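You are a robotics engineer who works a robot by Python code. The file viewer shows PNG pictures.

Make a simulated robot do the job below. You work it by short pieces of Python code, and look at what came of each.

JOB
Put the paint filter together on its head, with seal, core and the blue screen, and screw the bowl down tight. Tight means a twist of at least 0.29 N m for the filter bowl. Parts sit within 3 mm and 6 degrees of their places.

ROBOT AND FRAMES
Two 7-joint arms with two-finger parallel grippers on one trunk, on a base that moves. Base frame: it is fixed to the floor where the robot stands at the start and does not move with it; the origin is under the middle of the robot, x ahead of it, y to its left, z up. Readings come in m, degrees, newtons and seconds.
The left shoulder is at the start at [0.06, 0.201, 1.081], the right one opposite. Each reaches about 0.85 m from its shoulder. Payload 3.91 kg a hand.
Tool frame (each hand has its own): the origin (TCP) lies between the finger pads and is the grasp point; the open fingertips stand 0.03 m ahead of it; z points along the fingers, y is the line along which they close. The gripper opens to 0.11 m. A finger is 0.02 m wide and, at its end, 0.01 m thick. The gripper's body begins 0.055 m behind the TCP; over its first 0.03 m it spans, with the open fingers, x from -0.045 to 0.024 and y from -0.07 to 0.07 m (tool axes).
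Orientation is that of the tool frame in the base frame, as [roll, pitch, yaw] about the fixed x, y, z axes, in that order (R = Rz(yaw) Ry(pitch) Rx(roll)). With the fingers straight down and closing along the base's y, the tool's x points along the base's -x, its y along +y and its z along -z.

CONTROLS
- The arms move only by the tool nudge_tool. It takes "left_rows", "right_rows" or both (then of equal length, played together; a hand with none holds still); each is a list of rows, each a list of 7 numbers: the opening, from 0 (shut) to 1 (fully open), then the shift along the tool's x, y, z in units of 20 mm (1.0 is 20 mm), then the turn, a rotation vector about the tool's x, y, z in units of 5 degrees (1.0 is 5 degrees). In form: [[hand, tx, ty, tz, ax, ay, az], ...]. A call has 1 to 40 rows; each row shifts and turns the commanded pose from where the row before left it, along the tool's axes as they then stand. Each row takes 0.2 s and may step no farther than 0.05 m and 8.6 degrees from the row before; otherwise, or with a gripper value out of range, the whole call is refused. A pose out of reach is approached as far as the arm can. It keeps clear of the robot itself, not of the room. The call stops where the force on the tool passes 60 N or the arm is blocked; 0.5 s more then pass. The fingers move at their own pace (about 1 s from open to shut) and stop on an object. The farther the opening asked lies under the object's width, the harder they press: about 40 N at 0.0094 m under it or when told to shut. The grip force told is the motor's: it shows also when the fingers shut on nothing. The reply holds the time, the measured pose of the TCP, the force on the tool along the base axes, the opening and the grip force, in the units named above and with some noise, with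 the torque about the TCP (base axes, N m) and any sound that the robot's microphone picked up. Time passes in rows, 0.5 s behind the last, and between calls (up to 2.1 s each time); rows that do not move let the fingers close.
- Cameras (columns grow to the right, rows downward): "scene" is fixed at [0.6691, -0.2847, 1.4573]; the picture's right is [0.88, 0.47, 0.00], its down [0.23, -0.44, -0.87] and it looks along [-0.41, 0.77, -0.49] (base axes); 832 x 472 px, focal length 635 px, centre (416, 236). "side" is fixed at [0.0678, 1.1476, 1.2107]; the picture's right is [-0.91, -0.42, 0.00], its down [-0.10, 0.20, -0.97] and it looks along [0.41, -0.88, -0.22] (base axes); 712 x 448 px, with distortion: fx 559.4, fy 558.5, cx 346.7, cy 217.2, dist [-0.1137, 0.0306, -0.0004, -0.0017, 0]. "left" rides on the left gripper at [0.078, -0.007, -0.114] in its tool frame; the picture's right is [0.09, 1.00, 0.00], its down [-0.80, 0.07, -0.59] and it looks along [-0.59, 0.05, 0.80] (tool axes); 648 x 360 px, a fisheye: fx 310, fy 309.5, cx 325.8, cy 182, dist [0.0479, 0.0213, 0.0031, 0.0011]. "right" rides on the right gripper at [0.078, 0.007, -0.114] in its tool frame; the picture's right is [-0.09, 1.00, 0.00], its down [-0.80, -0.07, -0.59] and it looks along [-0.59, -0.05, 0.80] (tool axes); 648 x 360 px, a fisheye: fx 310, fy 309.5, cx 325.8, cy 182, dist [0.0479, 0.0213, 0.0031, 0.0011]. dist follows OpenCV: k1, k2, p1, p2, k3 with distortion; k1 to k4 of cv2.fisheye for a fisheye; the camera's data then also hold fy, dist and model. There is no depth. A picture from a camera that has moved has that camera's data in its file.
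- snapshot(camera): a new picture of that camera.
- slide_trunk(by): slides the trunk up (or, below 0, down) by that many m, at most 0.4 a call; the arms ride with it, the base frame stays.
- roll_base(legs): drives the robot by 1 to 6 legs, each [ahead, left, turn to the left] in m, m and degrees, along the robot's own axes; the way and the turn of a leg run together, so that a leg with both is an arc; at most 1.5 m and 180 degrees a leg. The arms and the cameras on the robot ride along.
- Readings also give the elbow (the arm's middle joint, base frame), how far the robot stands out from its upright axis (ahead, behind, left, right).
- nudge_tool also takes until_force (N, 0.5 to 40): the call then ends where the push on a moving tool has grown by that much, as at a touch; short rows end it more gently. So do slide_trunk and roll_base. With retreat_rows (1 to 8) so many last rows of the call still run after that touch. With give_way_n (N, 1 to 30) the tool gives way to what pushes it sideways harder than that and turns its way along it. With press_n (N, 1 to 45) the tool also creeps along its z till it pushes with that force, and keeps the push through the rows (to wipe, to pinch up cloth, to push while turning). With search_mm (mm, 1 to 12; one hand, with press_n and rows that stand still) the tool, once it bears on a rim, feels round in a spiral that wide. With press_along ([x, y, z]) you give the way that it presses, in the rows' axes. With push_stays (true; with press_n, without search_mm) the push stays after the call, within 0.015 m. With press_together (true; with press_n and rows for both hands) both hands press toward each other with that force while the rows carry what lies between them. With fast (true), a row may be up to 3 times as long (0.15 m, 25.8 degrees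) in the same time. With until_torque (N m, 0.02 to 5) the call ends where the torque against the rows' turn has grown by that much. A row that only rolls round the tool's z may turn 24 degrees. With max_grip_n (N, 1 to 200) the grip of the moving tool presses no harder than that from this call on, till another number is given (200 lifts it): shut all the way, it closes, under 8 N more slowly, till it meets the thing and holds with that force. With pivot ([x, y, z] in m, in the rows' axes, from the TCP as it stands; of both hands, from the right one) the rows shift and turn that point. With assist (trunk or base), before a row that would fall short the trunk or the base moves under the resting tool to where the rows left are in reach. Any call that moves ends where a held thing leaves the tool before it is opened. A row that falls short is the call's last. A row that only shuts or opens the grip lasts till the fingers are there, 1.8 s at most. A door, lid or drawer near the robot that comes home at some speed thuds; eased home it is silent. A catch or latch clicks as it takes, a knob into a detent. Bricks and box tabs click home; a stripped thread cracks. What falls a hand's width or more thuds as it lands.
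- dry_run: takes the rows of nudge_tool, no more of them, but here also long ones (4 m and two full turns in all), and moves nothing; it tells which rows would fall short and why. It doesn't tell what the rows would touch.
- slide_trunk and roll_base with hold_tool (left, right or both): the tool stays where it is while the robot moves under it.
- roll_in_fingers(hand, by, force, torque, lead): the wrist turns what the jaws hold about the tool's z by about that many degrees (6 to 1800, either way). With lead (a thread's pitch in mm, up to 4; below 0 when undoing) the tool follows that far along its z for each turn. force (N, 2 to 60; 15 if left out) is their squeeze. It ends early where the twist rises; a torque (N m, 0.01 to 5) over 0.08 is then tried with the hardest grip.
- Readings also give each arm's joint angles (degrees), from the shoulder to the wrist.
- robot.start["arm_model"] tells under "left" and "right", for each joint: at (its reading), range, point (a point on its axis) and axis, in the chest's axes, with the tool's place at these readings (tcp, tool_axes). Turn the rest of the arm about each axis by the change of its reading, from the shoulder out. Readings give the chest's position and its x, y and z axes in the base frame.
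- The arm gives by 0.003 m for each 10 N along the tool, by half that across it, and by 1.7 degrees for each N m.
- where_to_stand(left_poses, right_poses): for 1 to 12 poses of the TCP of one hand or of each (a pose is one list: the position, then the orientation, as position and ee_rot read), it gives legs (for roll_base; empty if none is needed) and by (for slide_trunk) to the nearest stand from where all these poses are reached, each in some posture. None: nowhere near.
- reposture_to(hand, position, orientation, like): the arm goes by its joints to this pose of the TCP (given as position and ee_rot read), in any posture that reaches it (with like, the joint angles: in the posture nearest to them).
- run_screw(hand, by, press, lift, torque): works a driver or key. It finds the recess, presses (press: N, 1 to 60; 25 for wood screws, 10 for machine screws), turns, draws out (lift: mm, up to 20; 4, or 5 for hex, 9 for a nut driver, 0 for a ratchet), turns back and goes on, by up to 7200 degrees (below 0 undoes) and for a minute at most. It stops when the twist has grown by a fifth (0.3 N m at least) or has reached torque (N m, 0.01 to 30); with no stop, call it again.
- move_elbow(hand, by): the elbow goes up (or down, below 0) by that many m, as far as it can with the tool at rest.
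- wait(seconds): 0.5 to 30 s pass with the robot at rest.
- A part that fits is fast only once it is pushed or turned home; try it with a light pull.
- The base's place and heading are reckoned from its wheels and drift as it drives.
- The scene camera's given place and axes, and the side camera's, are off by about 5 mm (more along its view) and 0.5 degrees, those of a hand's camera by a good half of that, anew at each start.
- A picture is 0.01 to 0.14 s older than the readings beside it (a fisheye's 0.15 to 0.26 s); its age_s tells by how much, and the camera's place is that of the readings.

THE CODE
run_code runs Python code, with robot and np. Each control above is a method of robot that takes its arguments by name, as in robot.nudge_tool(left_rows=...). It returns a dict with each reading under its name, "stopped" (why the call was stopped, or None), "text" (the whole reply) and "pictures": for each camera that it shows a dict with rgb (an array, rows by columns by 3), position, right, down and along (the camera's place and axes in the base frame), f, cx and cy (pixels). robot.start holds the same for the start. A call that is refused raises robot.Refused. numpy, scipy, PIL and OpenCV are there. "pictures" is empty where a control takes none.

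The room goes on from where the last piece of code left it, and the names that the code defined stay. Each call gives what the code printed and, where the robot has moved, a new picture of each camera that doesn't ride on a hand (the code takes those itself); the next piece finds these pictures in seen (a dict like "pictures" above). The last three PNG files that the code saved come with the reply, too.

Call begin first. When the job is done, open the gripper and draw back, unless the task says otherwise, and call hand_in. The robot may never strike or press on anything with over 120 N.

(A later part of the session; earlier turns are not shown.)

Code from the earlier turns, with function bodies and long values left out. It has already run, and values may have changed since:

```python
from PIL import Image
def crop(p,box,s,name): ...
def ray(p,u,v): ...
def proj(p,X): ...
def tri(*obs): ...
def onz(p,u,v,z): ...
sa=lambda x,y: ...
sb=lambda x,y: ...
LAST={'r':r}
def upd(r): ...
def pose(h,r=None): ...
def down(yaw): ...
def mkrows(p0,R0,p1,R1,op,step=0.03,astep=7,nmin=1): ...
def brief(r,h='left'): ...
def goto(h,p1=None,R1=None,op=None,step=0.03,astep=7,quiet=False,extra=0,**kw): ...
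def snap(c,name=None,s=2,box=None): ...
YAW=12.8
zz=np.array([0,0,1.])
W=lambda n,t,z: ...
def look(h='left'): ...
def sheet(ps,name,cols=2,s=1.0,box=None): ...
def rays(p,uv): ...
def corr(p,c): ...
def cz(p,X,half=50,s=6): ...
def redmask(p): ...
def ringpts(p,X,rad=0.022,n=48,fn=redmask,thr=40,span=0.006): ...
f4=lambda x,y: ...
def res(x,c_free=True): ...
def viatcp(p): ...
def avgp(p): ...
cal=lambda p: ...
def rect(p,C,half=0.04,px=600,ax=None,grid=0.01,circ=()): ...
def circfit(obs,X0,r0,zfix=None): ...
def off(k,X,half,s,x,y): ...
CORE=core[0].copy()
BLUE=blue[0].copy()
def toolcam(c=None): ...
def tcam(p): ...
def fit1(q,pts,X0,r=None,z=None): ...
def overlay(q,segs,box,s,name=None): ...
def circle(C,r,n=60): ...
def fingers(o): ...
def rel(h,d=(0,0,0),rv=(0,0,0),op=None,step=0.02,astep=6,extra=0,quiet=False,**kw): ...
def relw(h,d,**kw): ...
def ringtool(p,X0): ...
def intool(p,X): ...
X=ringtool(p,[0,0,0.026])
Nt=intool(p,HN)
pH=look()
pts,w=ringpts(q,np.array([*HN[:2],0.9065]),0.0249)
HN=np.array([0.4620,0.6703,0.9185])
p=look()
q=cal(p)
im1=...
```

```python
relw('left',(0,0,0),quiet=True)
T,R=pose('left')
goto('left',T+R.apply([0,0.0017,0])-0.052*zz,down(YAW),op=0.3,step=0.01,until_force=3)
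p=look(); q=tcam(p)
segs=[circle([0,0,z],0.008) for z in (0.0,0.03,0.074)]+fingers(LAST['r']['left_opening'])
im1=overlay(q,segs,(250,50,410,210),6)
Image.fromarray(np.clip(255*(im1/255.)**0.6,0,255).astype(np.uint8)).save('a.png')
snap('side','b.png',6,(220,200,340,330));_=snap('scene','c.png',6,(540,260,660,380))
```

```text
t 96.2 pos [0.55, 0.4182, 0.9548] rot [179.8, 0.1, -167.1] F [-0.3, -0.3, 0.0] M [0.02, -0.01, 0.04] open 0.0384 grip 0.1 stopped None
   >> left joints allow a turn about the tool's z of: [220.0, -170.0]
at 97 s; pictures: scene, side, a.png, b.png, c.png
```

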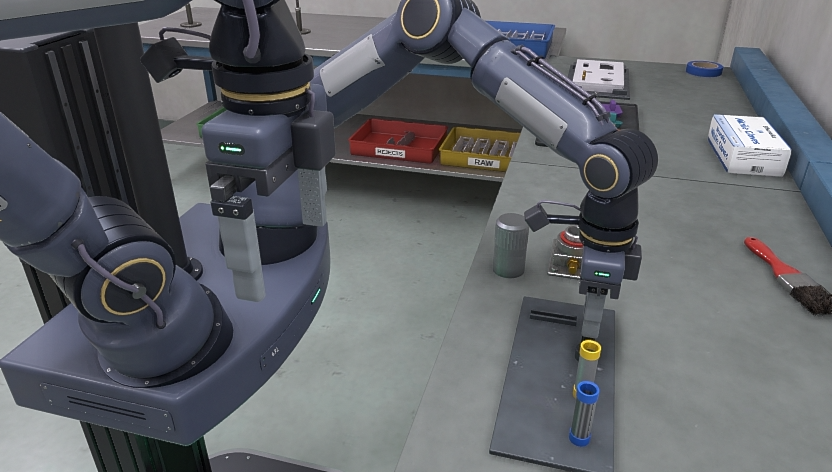

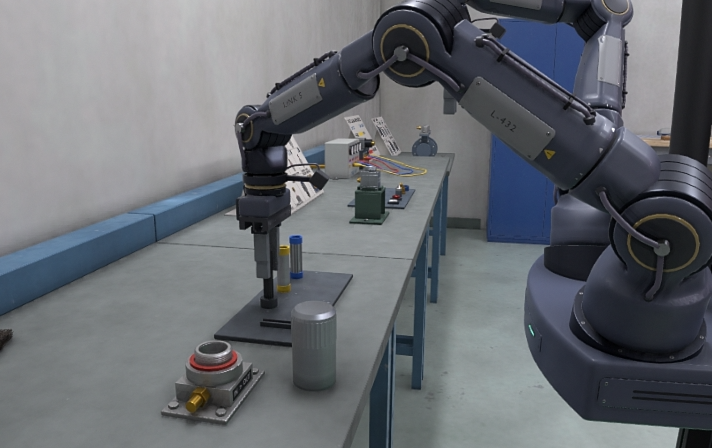

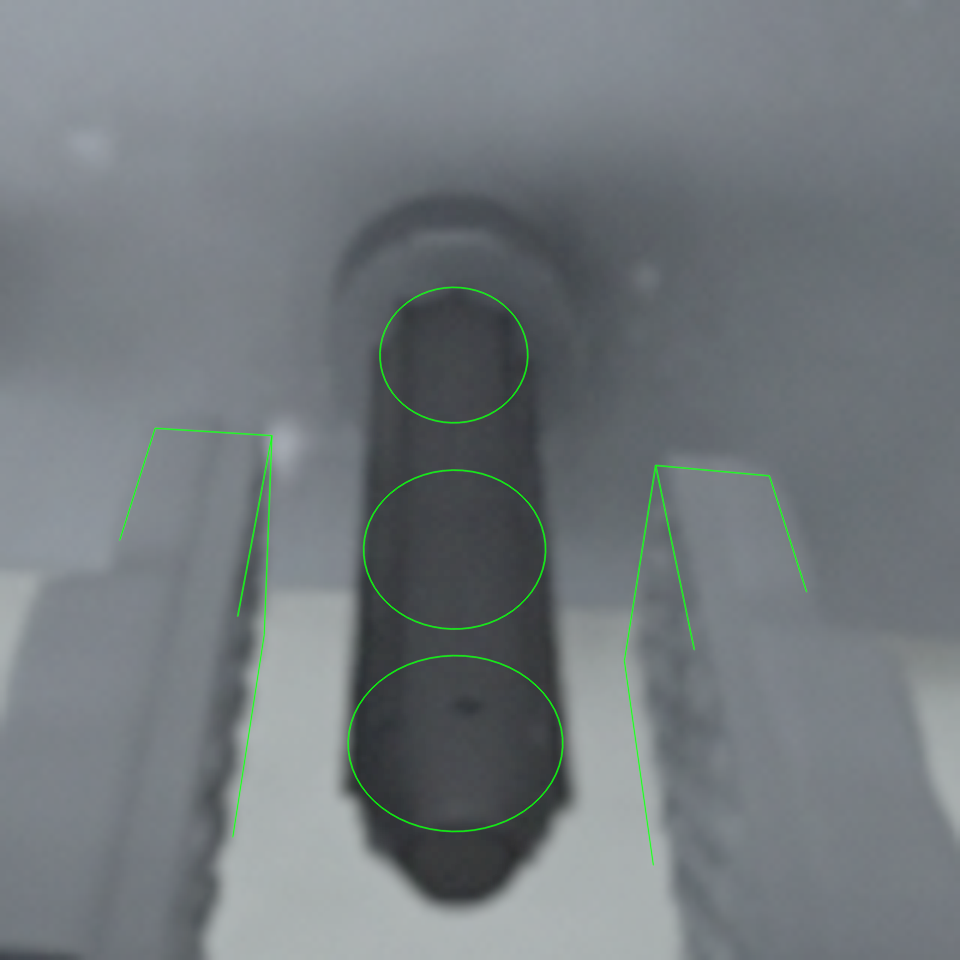

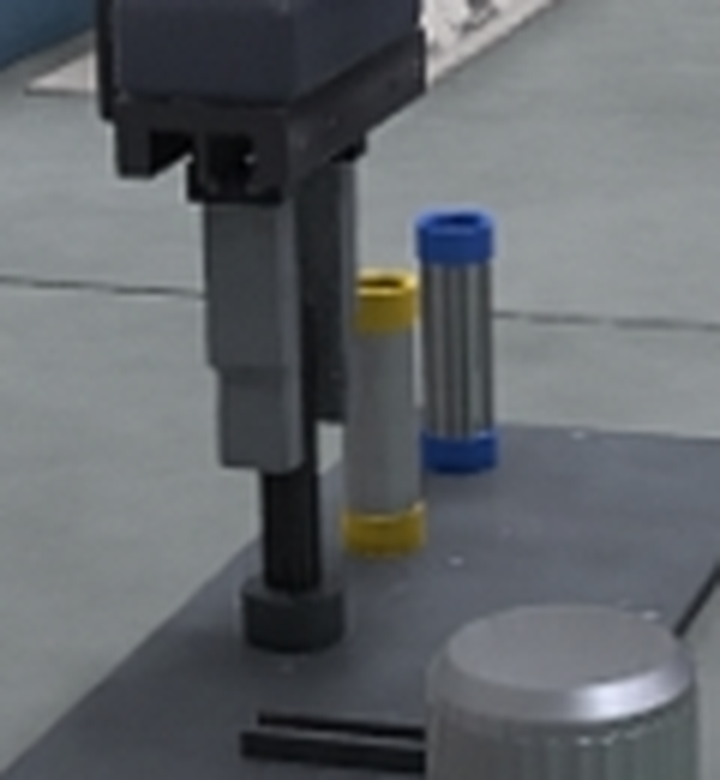

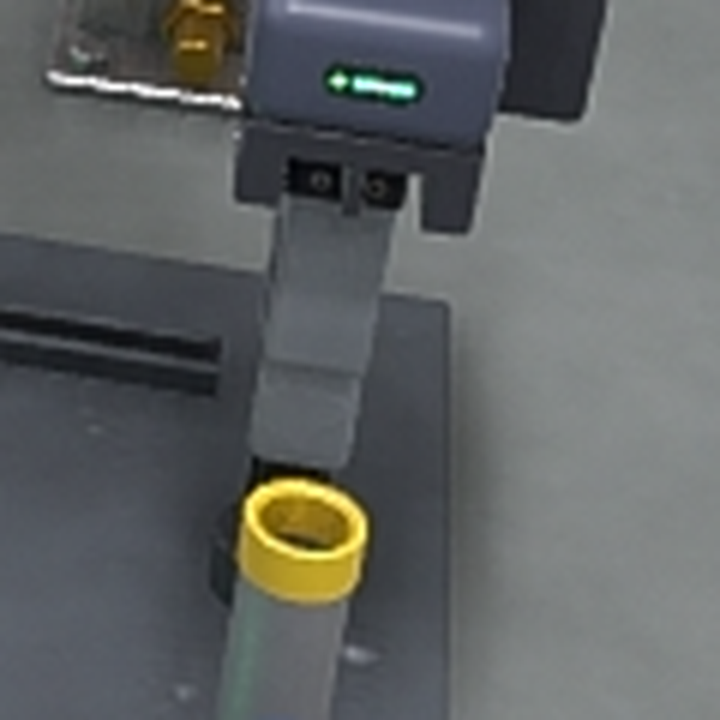

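```python
print(LAST['r']['left_opening'])
rel('left',op=0.0,extra=3,max_grip_n=7)
rel('left',op=0.0,extra=1,max_grip_n=20)
r=upd(robot.wait(seconds=0.5)); brief(r)
rel('left',(0,0,-0.006),step=0.002,until_force=6)
p=look(); brief(LAST['r']); q=tcam(p)
segs=[circle([0,0,z],0.008) for z in (0.0,0.03,0.074)]+fingers(LAST['r']['left_opening'])
im1=overlay(q,segs,(250,50,410,210),6)
Image.fromarray(np.clip(255*(im1/255.)**0.6,0,255).astype(np.uint8)).save('a.png')
_=snap('side','b.png',6,(220,200,340,330))
```

```text
0.0329
t 98.9 pos [0.5509, 0.4177, 0.9537] rot [179.8, 0.2, -167.1] F [-0.4, 0.9, 1.0] M [0.0, -0.01, -0.01] open 0.0165 grip 5.8 stopped None
   >> left joints allow a turn about the tool's z of: [220.0, -170.0]
t 99.6 pos [0.5507, 0.4176, 0.9538] rot [179.8, 0.1, -167.1] F [0.2, -0.1, 0.1] M [-0.01, 0.03, 0.02] open 0.016 grip 18.3 stopped None
   >> left joints allow a turn about the tool's z of: [220.0, -170.0]
t 100.1 pos [0.5507, 0.4176, 0.9538] rot [179.8, 0.1, -167.1] F [0.3, -0.5, 0.3] M [-0.02, 0.01, 0.02] open 0.016 grip 18.5 stopped None
t 101.4 pos [0.551, 0.4188, 0.9604] rot [179.8, 0.1, -167.1] F [-0.2, -1.0, 0.3] M [0.0, 0.02, 0.02] open 0.016 grip 18.1 stopped None
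   >> left joints allow a turn about the tool's z of: [220.0, -170.0]
t 101.9 pos [0.551, 0.4189, 0.9604] rot [179.8, 0.1, -167.1] F [-0.7, -0.7, 0.4] M [0.01, 0.02, 0.0] open 0.016 grip 17.7 stopped None
at 102 s; pictures: scene, side, a.png, b.png
```

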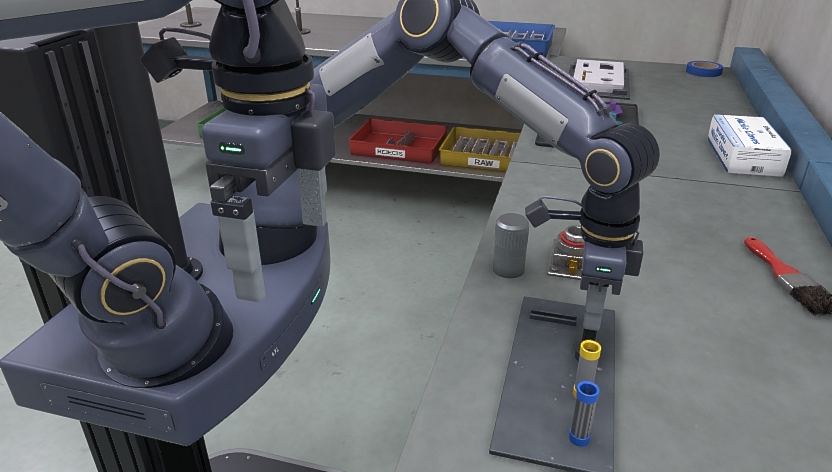

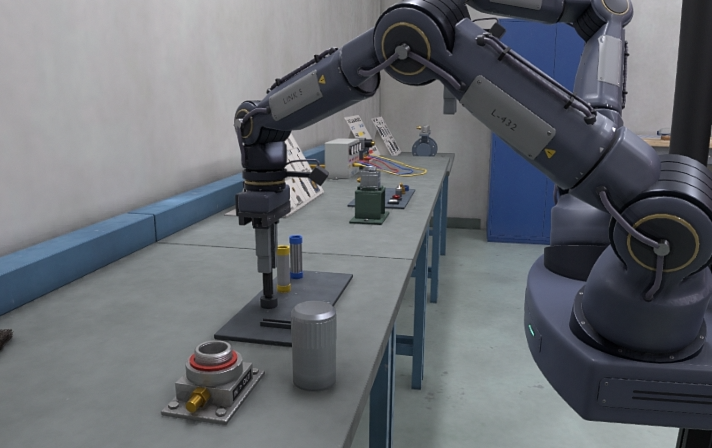

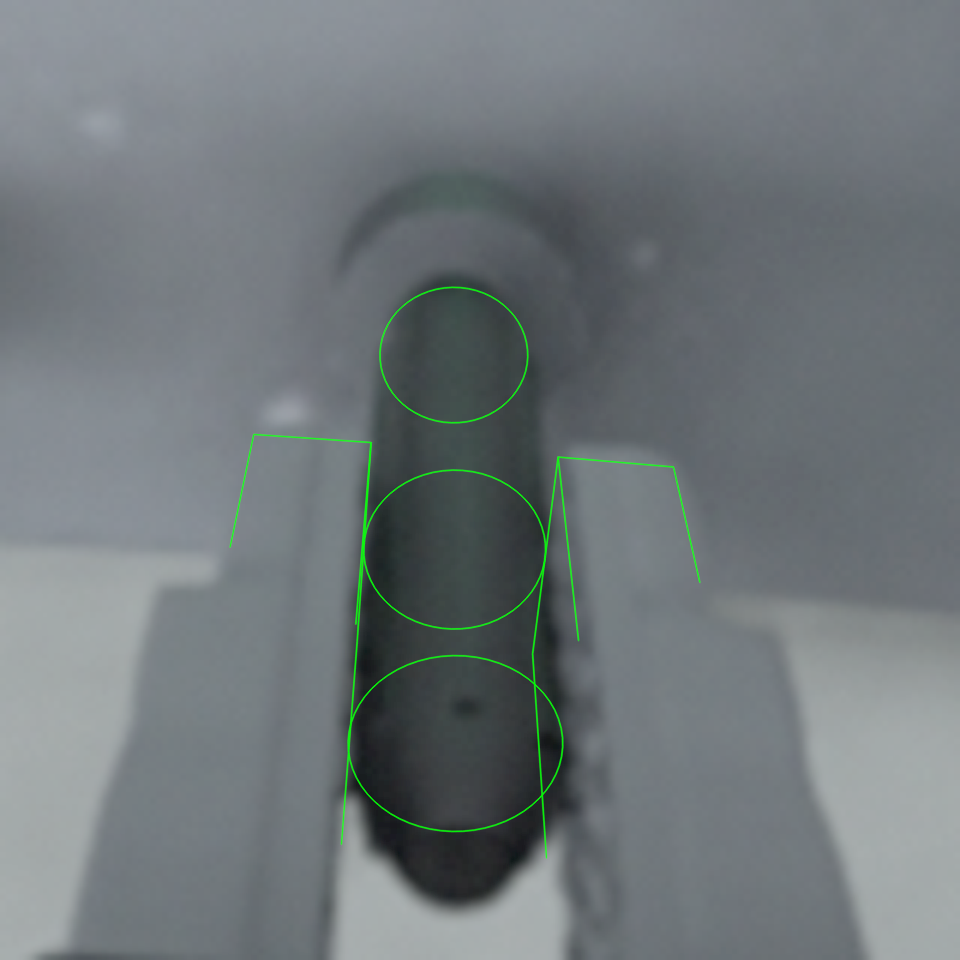

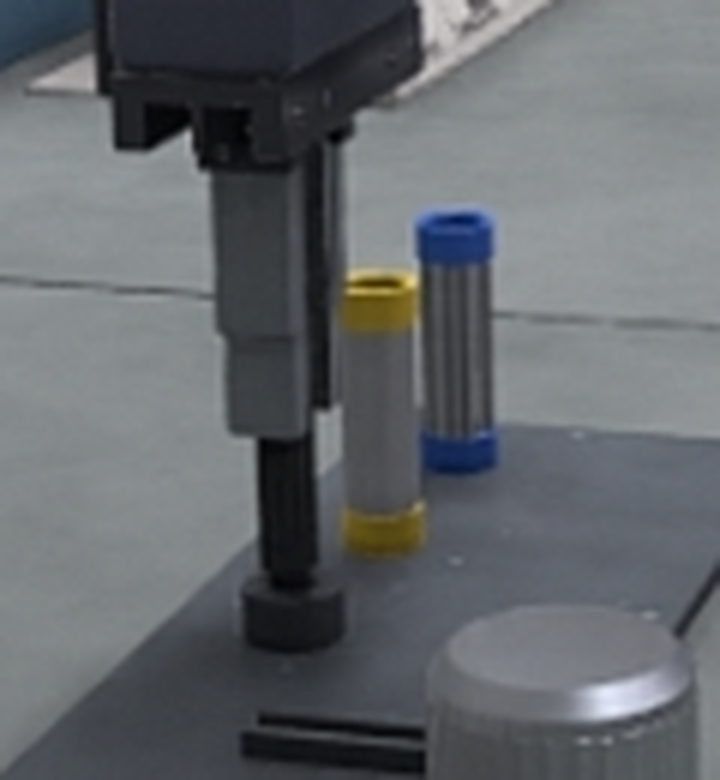

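```python
rel('left',(0,0,-0.025),step=0.004,until_force=6)
T,R=pose('left')
goto('left',[T[0],T[1],1.04],down(YAW),step=0.015,quiet=True)
pC=look(); _=snap('side','b.png',6,(220,170,340,330))
goto('left',[*HN[:2],1.04],down(YAW),step=0.02,quiet=True)
goto('left',[*HN[:2],1.018],down(YAW),step=0.01)
p=look(); q=tcam(p); Nt=intool(p,HN); print(Nt)
segs=[circle([0,0,z],0.008) for z in (0.074,)]+[circle([0,0,0.088],0.0065),circle(Nt,0.017)]
im1=overlay(q,segs,(250,40,410,200),6)
Image.fromarray(np.clip(255*(im1/255.)**0.6,0,255).astype(np.uint8)).save('a.png')
sC=snap('side','c.png',7,(160,250,270,390))
```

```text
t 103.7 pos [0.5499, 0.4165, 0.9857] rot [179.8, 0.1, -167.1] F [0.5, 0.4, -0.5] M [0.04, -0.02, -0.01] open 0.016 grip 17.8 stopped None
   >> left joints allow a turn about the tool's z of: [220.0, -170.0]
t 110.9 pos [0.4615, 0.6699, 1.0179] rot [-179.9, 0.0, -167.2] F [-0.6, -0.3, -0.1] M [-0.01, 0.01, 0.0] open 0.016 grip 17.6 stopped None
   >> left joints allow a turn about the tool's z of: [190.0, -210.0]
[-0.0005  0.0005  0.0998]
at 111 s; pictures: scene, side, b.png, a.png, c.png
```

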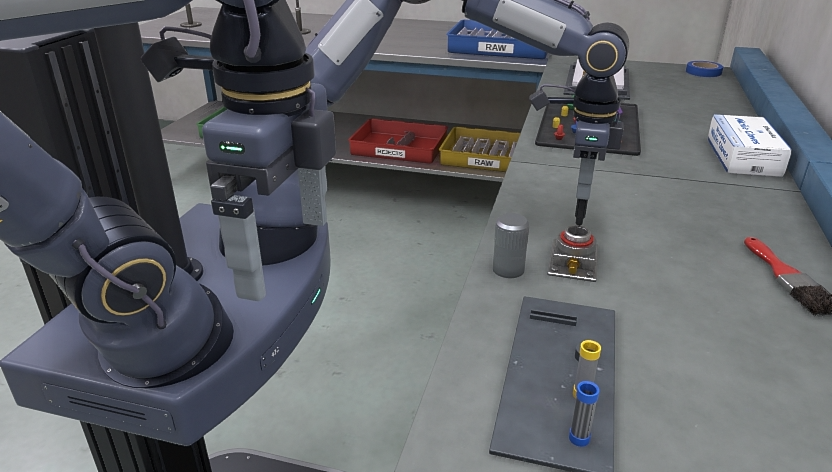

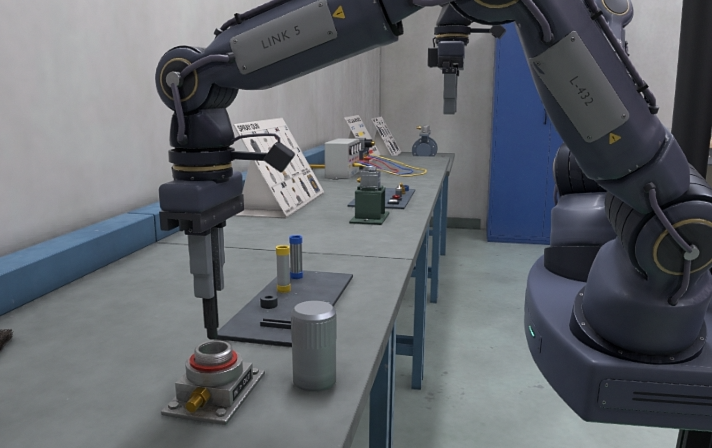

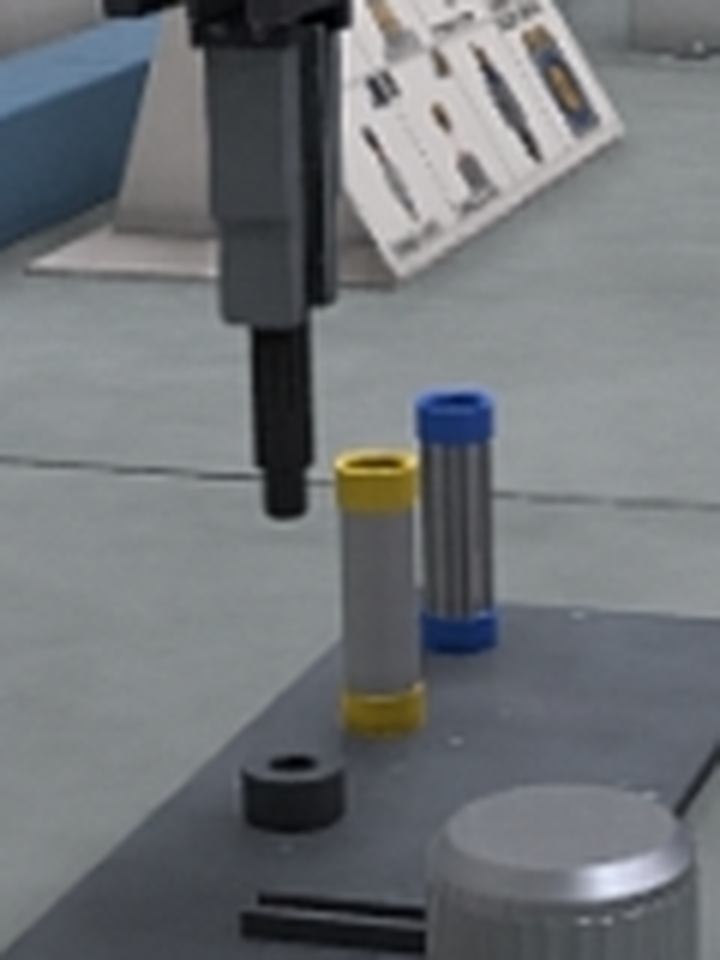

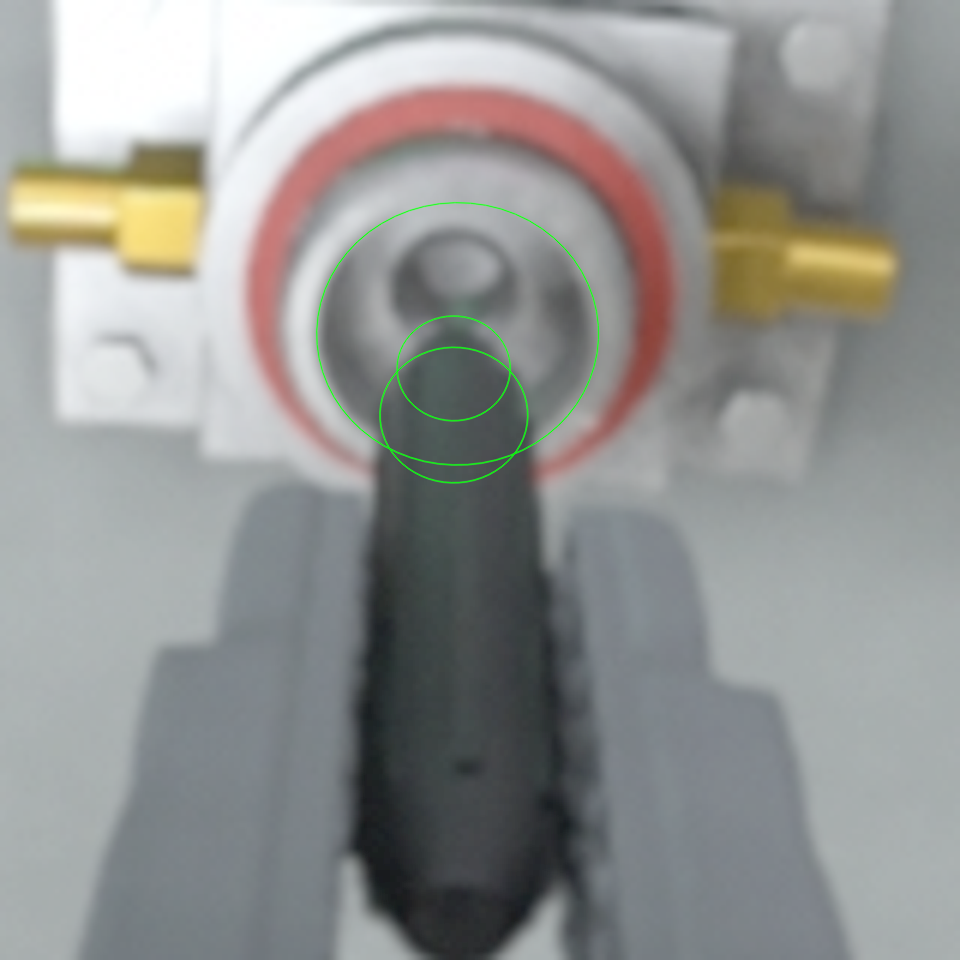

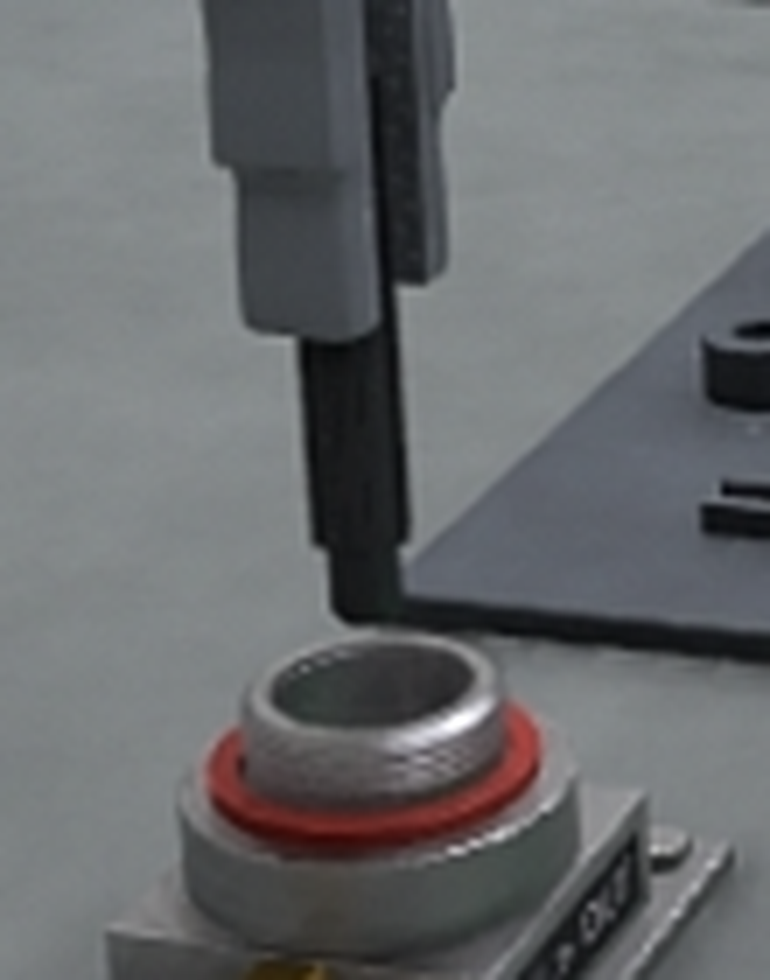

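```python
rel('left',(0,0.0002,0.024),step=0.004,until_force=2.5)
p=look(); q=tcam(p); Nt=intool(p,HN); print(Nt)
im1=overlay(q,[],(270,50,390,160),8)
Image.fromarray(np.clip(255*(im1/255.)**0.7,0,255).astype(np.uint8)).save('a.png')
sC=snap('side','c.png',7,(160,270,270,390))
```

```text
t 113.2 pos [0.4606, 0.6726, 0.9949] rot [-179.9, 0.0, -167.2] F [0.1, 0.5, 1.6] M [0.0, 0.04, 0.01] open 0.016 grip 17.7 stopped None
   >> left joints allow a turn about the tool's z of: [190.0, -210.0]
[-0.0003 -0.0018  0.0768]
at 114 s; pictures: scene, side, a.png, c.png
```

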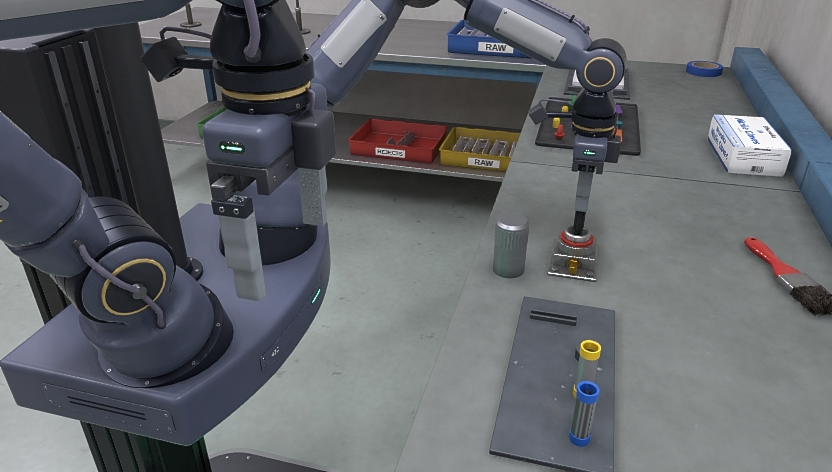

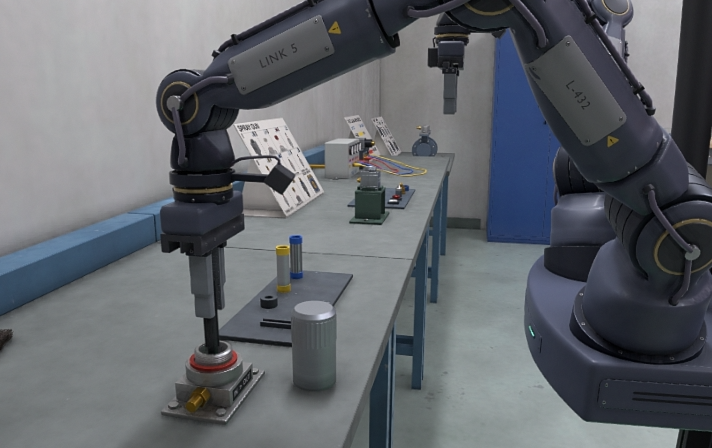

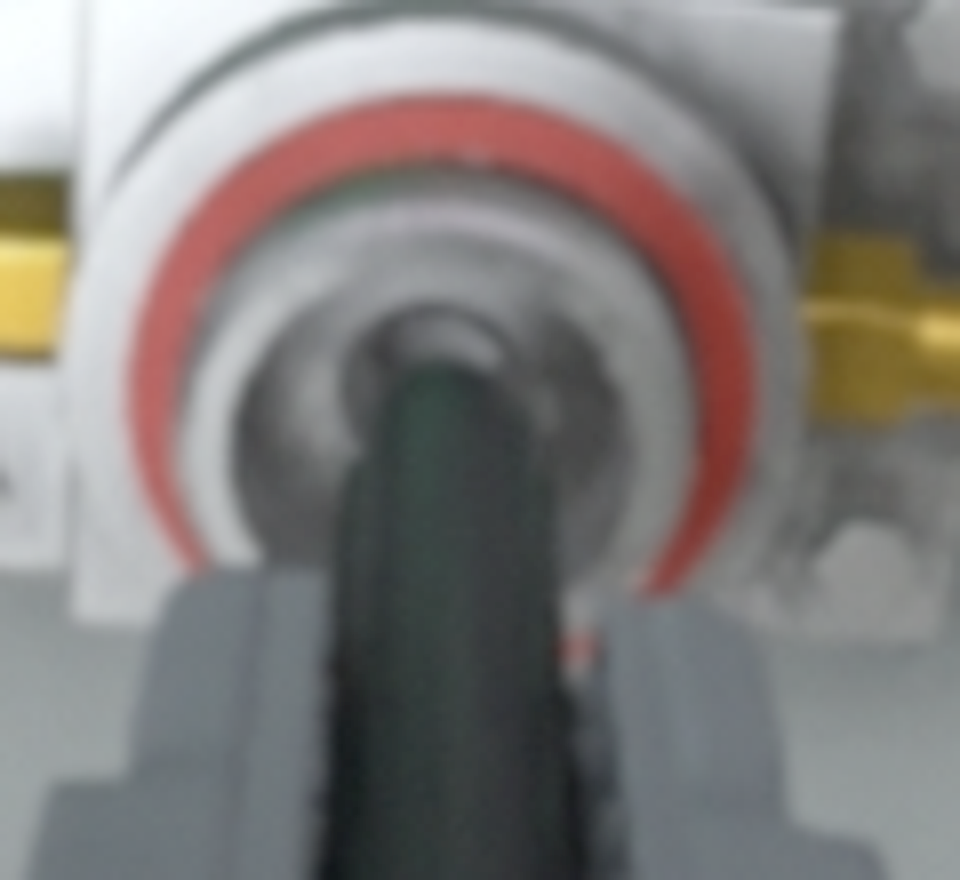

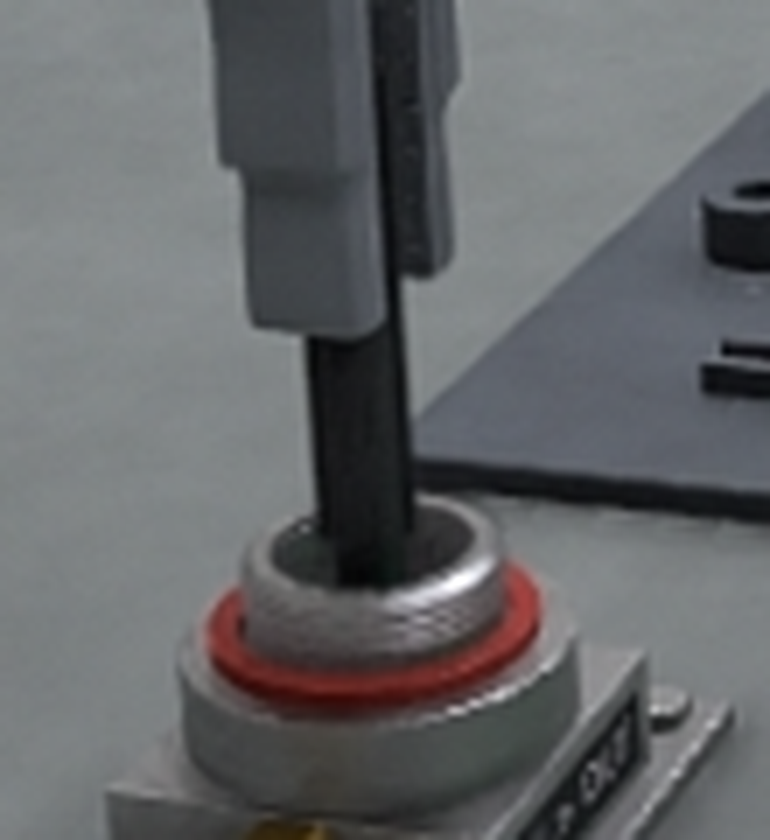

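```python
rel('left',(0.0003,-0.0011,0),extra=1,quiet=True)
p=look(); im0=overlay(tcam(p),[],(270,50,390,160),5)
r=rel('left',(0,0,0.024),step=0.0015,until_force=4)
p=look(); brief(LAST['r']); im1=overlay(tcam(p),[],(270,50,390,160),5)
sheet([np.clip(255*(i/255.)**0.7,0,255).astype(np.uint8) for i in (im0,im1)],'a.png')
sC=snap('side','c.png',7,(160,270,270,390))
```

```text
t 118.6 pos [0.4609, 0.669, 0.9742] rot [-179.9, 0.1, -167.2] F [0.3, -1.1, -0.8] M [0.0, -0.02, 0.02] open 0.016 grip 18.2 stopped stopped in row 16 (left hand): the force on the tool changed by as much as was asked; the commanded pose now lies on the row's line, as far along as the tool got
   >> left joints allow a turn about the tool's z of: [190.0, -210.0]
   >> stopped in row 16 (left hand): the force on the tool changed by as much as was asked; the commanded pose now lies on the row's line, as far along as the tool got
t 119.1 pos [0.4609, 0.669, 0.9744] rot [-179.9, 0.1, -167.2] F [0.7, 0.2, 0.2] M [0.05, -0.01, 0.02] open 0.016 grip 18.1 stopped None
at 119 s; pictures: scene, side, a.png, c.png
```

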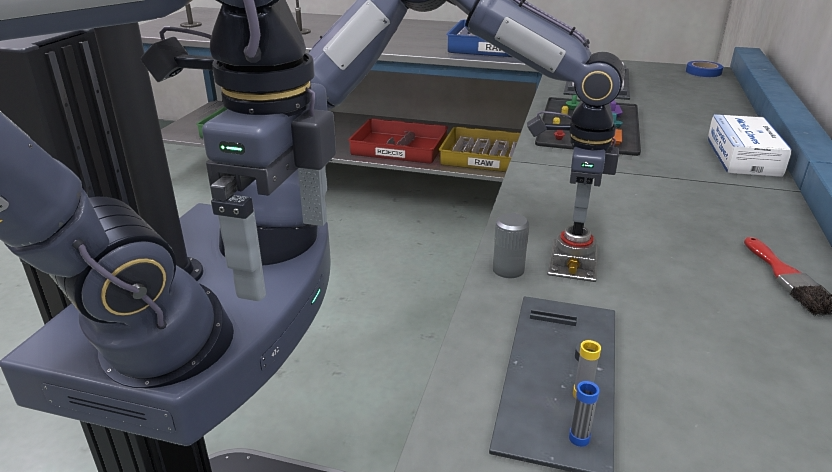

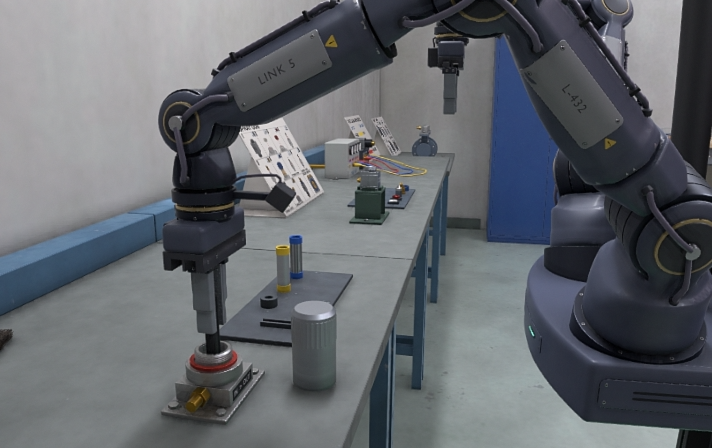

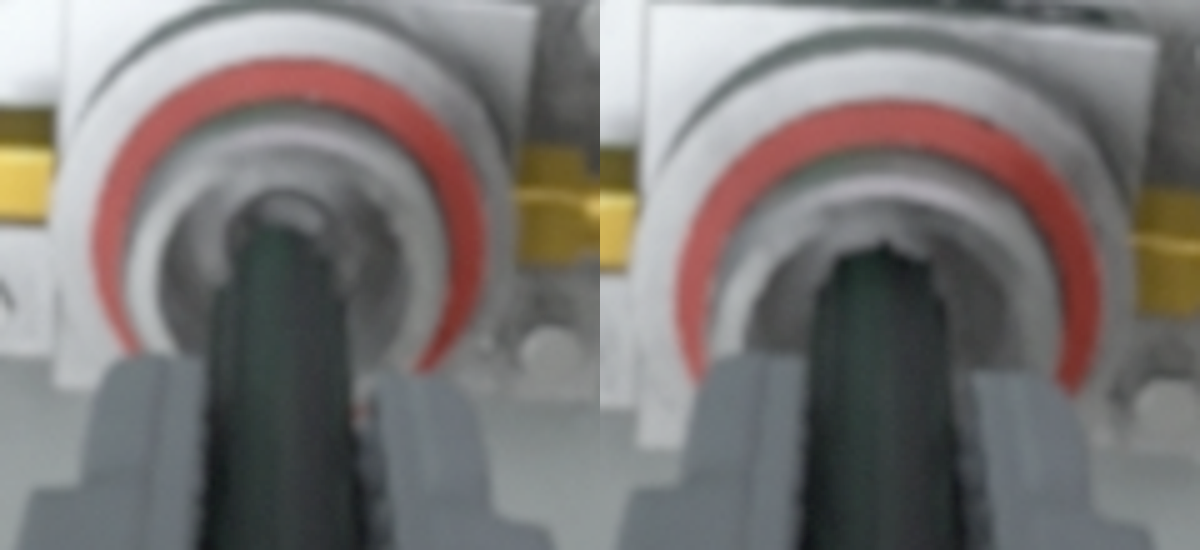

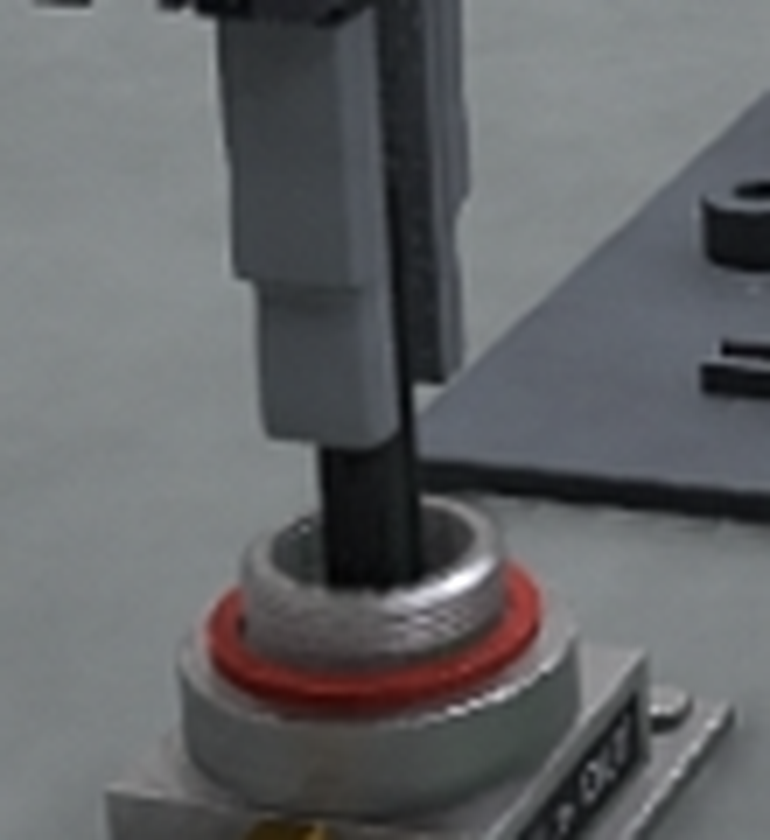

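```python
r=rel('left',(0,0,0.0),extra=7,press_n=10)
r=upd(robot.wait(seconds=0.5)); brief(r)
rel('left',op=0.36,extra=3)
rel('left',(0,0,-0.05),step=0.008)
p=look(); q=cal(p)
im1=overlay(q,[circle([*HN[:2],0.989],0.004),circle([*HN[:2],0.979],0.008),circle(HN,0.017)],(250,30,410,190),6)
Image.fromarray(np.clip(255*(im1/255.)**0.7,0,255).astype(np.uint8)).save('a.png')
sC=snap('side','c.png',7,(160,250,270,390))
```

```text
t 120.9 pos [0.4611, 0.6688, 0.9742] rot [-180.0, 0.1, -167.2] F [-2.5, 0.9, 9.7] M [-0.02, 0.1, 0.01] open 0.016 grip 17.7 stopped None
   >> left joints allow a turn about the tool's z of: [190.0, -210.0]
t 121.4 pos [0.4611, 0.6688, 0.9742] rot [-180.0, 0.1, -167.2] F [-2.3, -0.3, 9.8] M [-0.01, 0.13, 0.01] open 0.016 grip 18.6 stopped None
t 123.2 pos [0.4613, 0.6689, 0.974] rot [-180.0, 0.0, -167.2] F [0.0, 0.6, -0.1] M [0.02, 0.02, -0.02] open 0.0398 grip 0.0 stopped None
   >> left joints allow a turn about the tool's z of: [190.0, -210.0]
t 125.0 pos [0.4601, 0.6692, 1.0199] rot [-180.0, 0.0, -167.2] F [-0.3, -0.2, 0.0] M [0.01, 0.02, 0.04] open 0.0398 grip 0.0 stopped None
   >> left joints allow a turn about the tool's z of: [190.0, -210.0]
at 126 s; pictures: scene, side, a.png, c.png
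```

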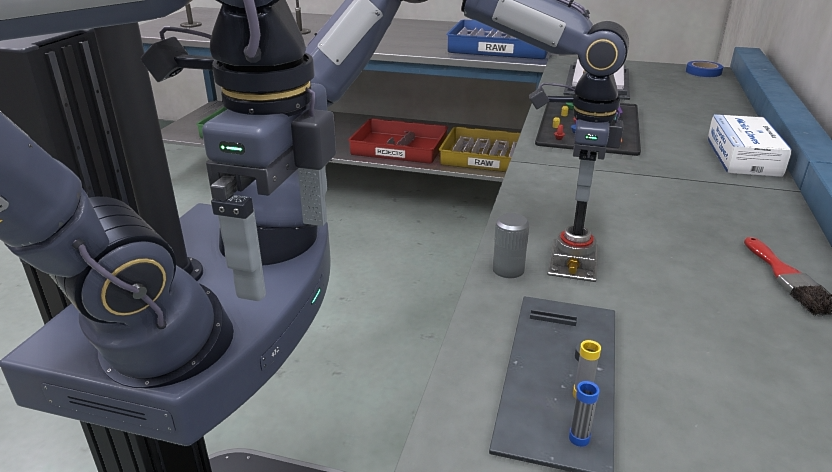

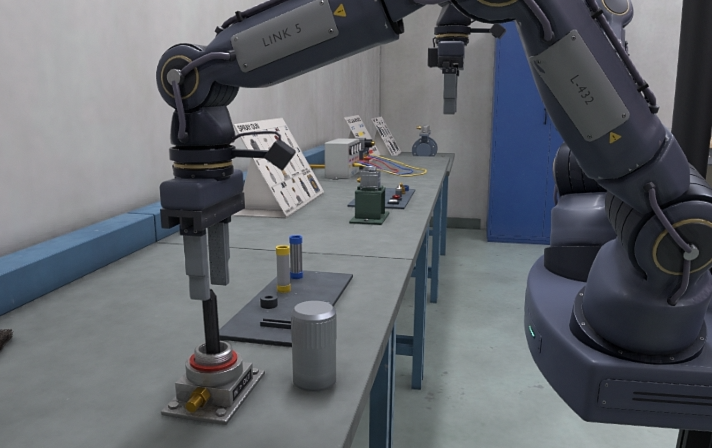

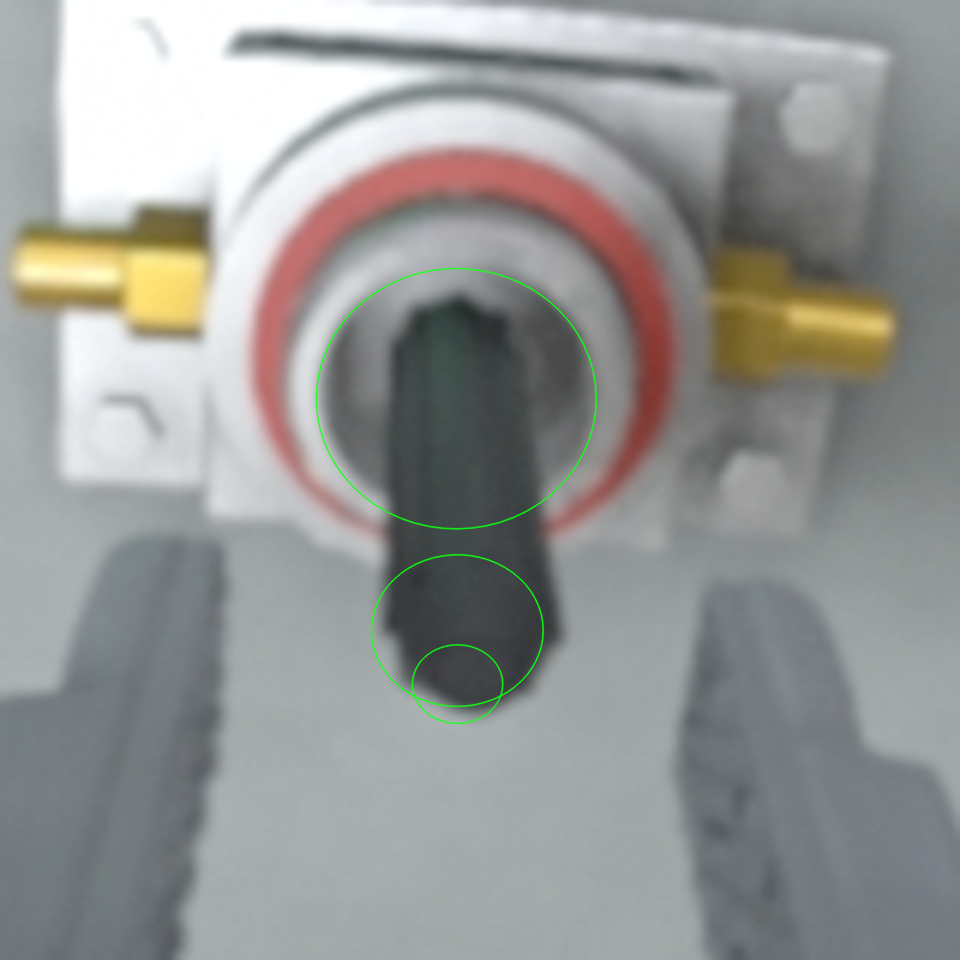

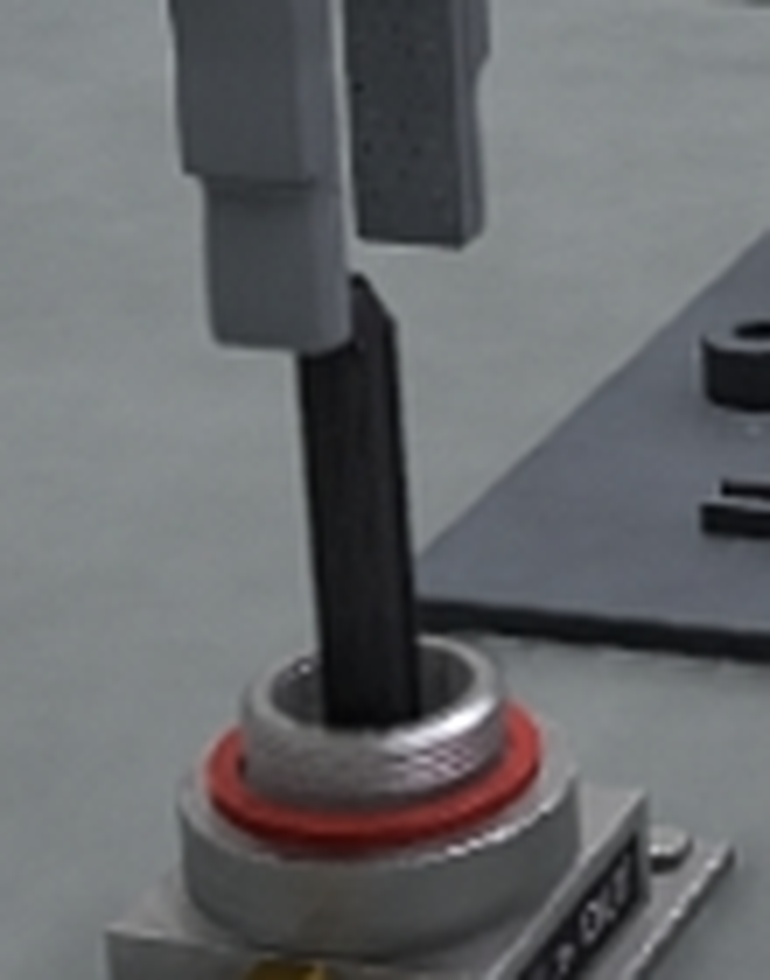

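```python
T,R=pose('left')
goto('left',[T[0],T[1],1.06],down(YAW),op=0.42,quiet=True)
goto('left',[*BLUE[:2],1.05],down(YAW),quiet=True)
goto('left',[*BLUE[:2],0.985],down(YAW),step=0.012)
p=look(); q=cal(p); Bt=intool(p,BLUE); print(Bt)
im1=overlay(q,[circle(BLUE,0.009),circle(BLUE,0.013),circle([*BLUE[:2],0.866],0.013)],(250,40,410,180),6)
Image.fromarray(np.clip(255*(im1/255.)**0.7,0,255).astype(np.uint8)).save('a.png')
_=snap('side','b.png',7,(240,190,350,300))
```

```text
t 132.3 pos [0.5843, 0.2735, 0.9863] rot [179.9, -0.1, -167.2] F [0.2, -0.1, -0.8] M [0.01, 0.02, 0.0] open 0.0461 grip 0.0 stopped None
   >> left joints allow a turn about the tool's z of: [210.0, -140.0]
[ 0.001  -0.0014  0.0434]
at 133 s; pictures: scene, side, a.png, b.png
```

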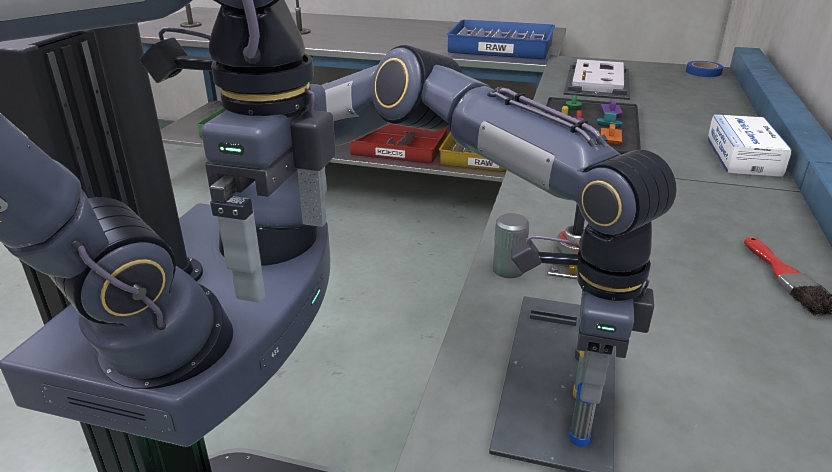

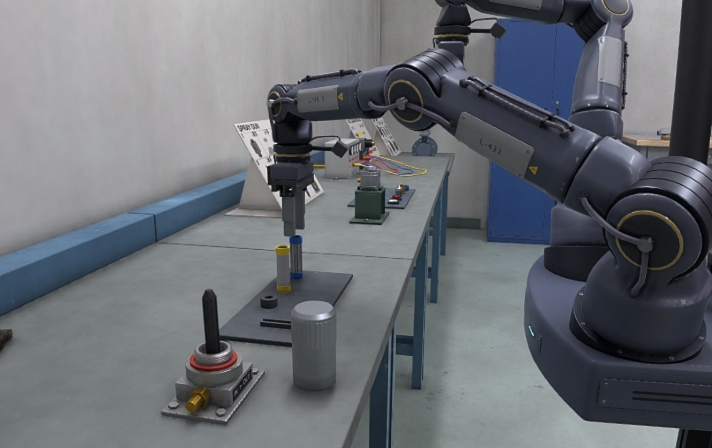

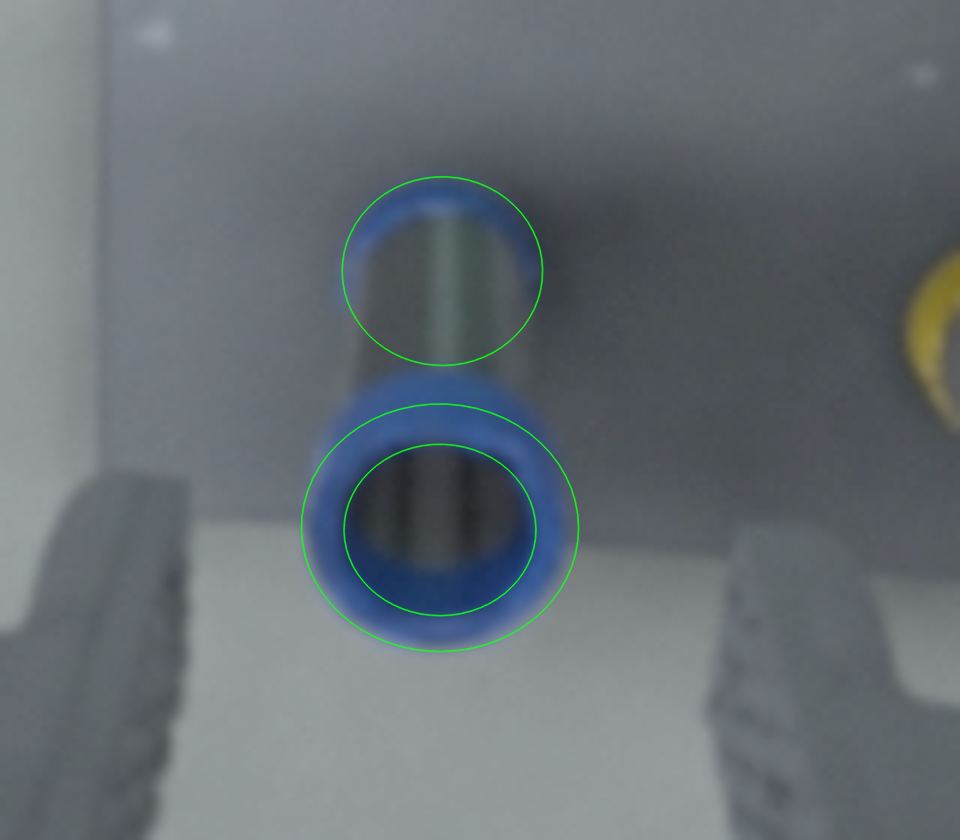

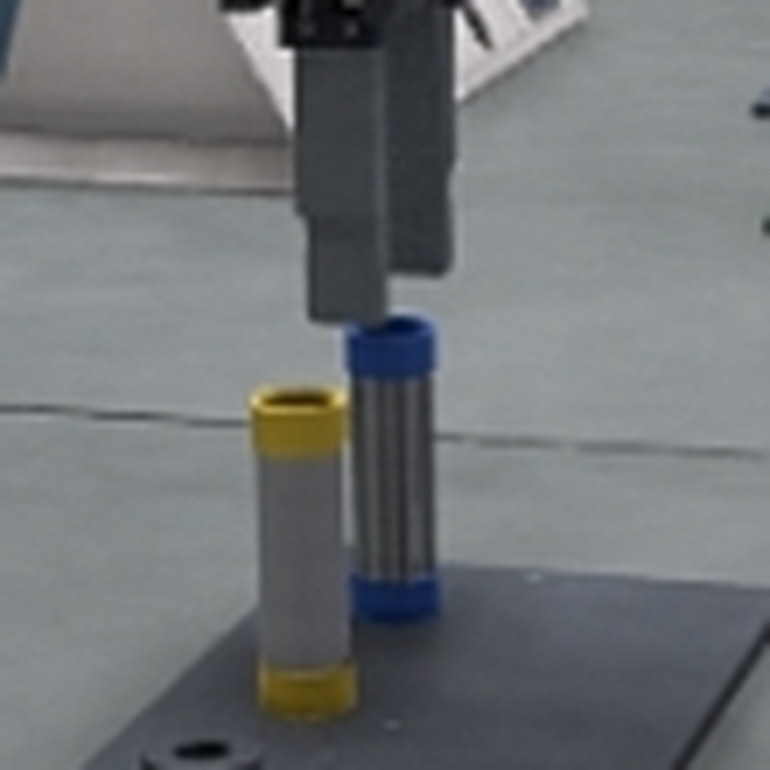

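```python
rel('left',(0.001,-0.0016,0),quiet=True)
rel('left',(0,0,0.049),step=0.008,until_force=2.5)
p=look(); q=tcam(p); Bt=intool(p,BLUE); print(Bt,LAST['r']['left_elbow'])
segs=[circle([0,0,Bt[2]],0.009),circle([0,0,Bt[2]],0.0125),circle([0,0,Bt[2]+0.077],0.0125)]
im1=overlay(q,segs,(250,50,410,220),6)
Image.fromarray(np.clip(255*(im1/255.)**0.7,0,255).astype(np.uint8)).save('a.png')
_=snap('side','b.png',7,(240,190,350,300));_=snap('scene','c.png',6,(530,340,650,460))
```

```text
t 135.7 pos [0.5837, 0.2714, 0.9356] rot [179.9, -0.1, -167.2] F [0.1, -0.1, 1.1] M [0.01, 0.02, 0.01] open 0.0461 grip 0.0 stopped None
   >> left joints allow a turn about the tool's z of: [220.0, -140.0]
[ 0.0003  0.0004 -0.0062] [0.3019, 0.4028, 1.2018]
at 136 s; pictures: scene, side, a.png, b.png, c.png
```

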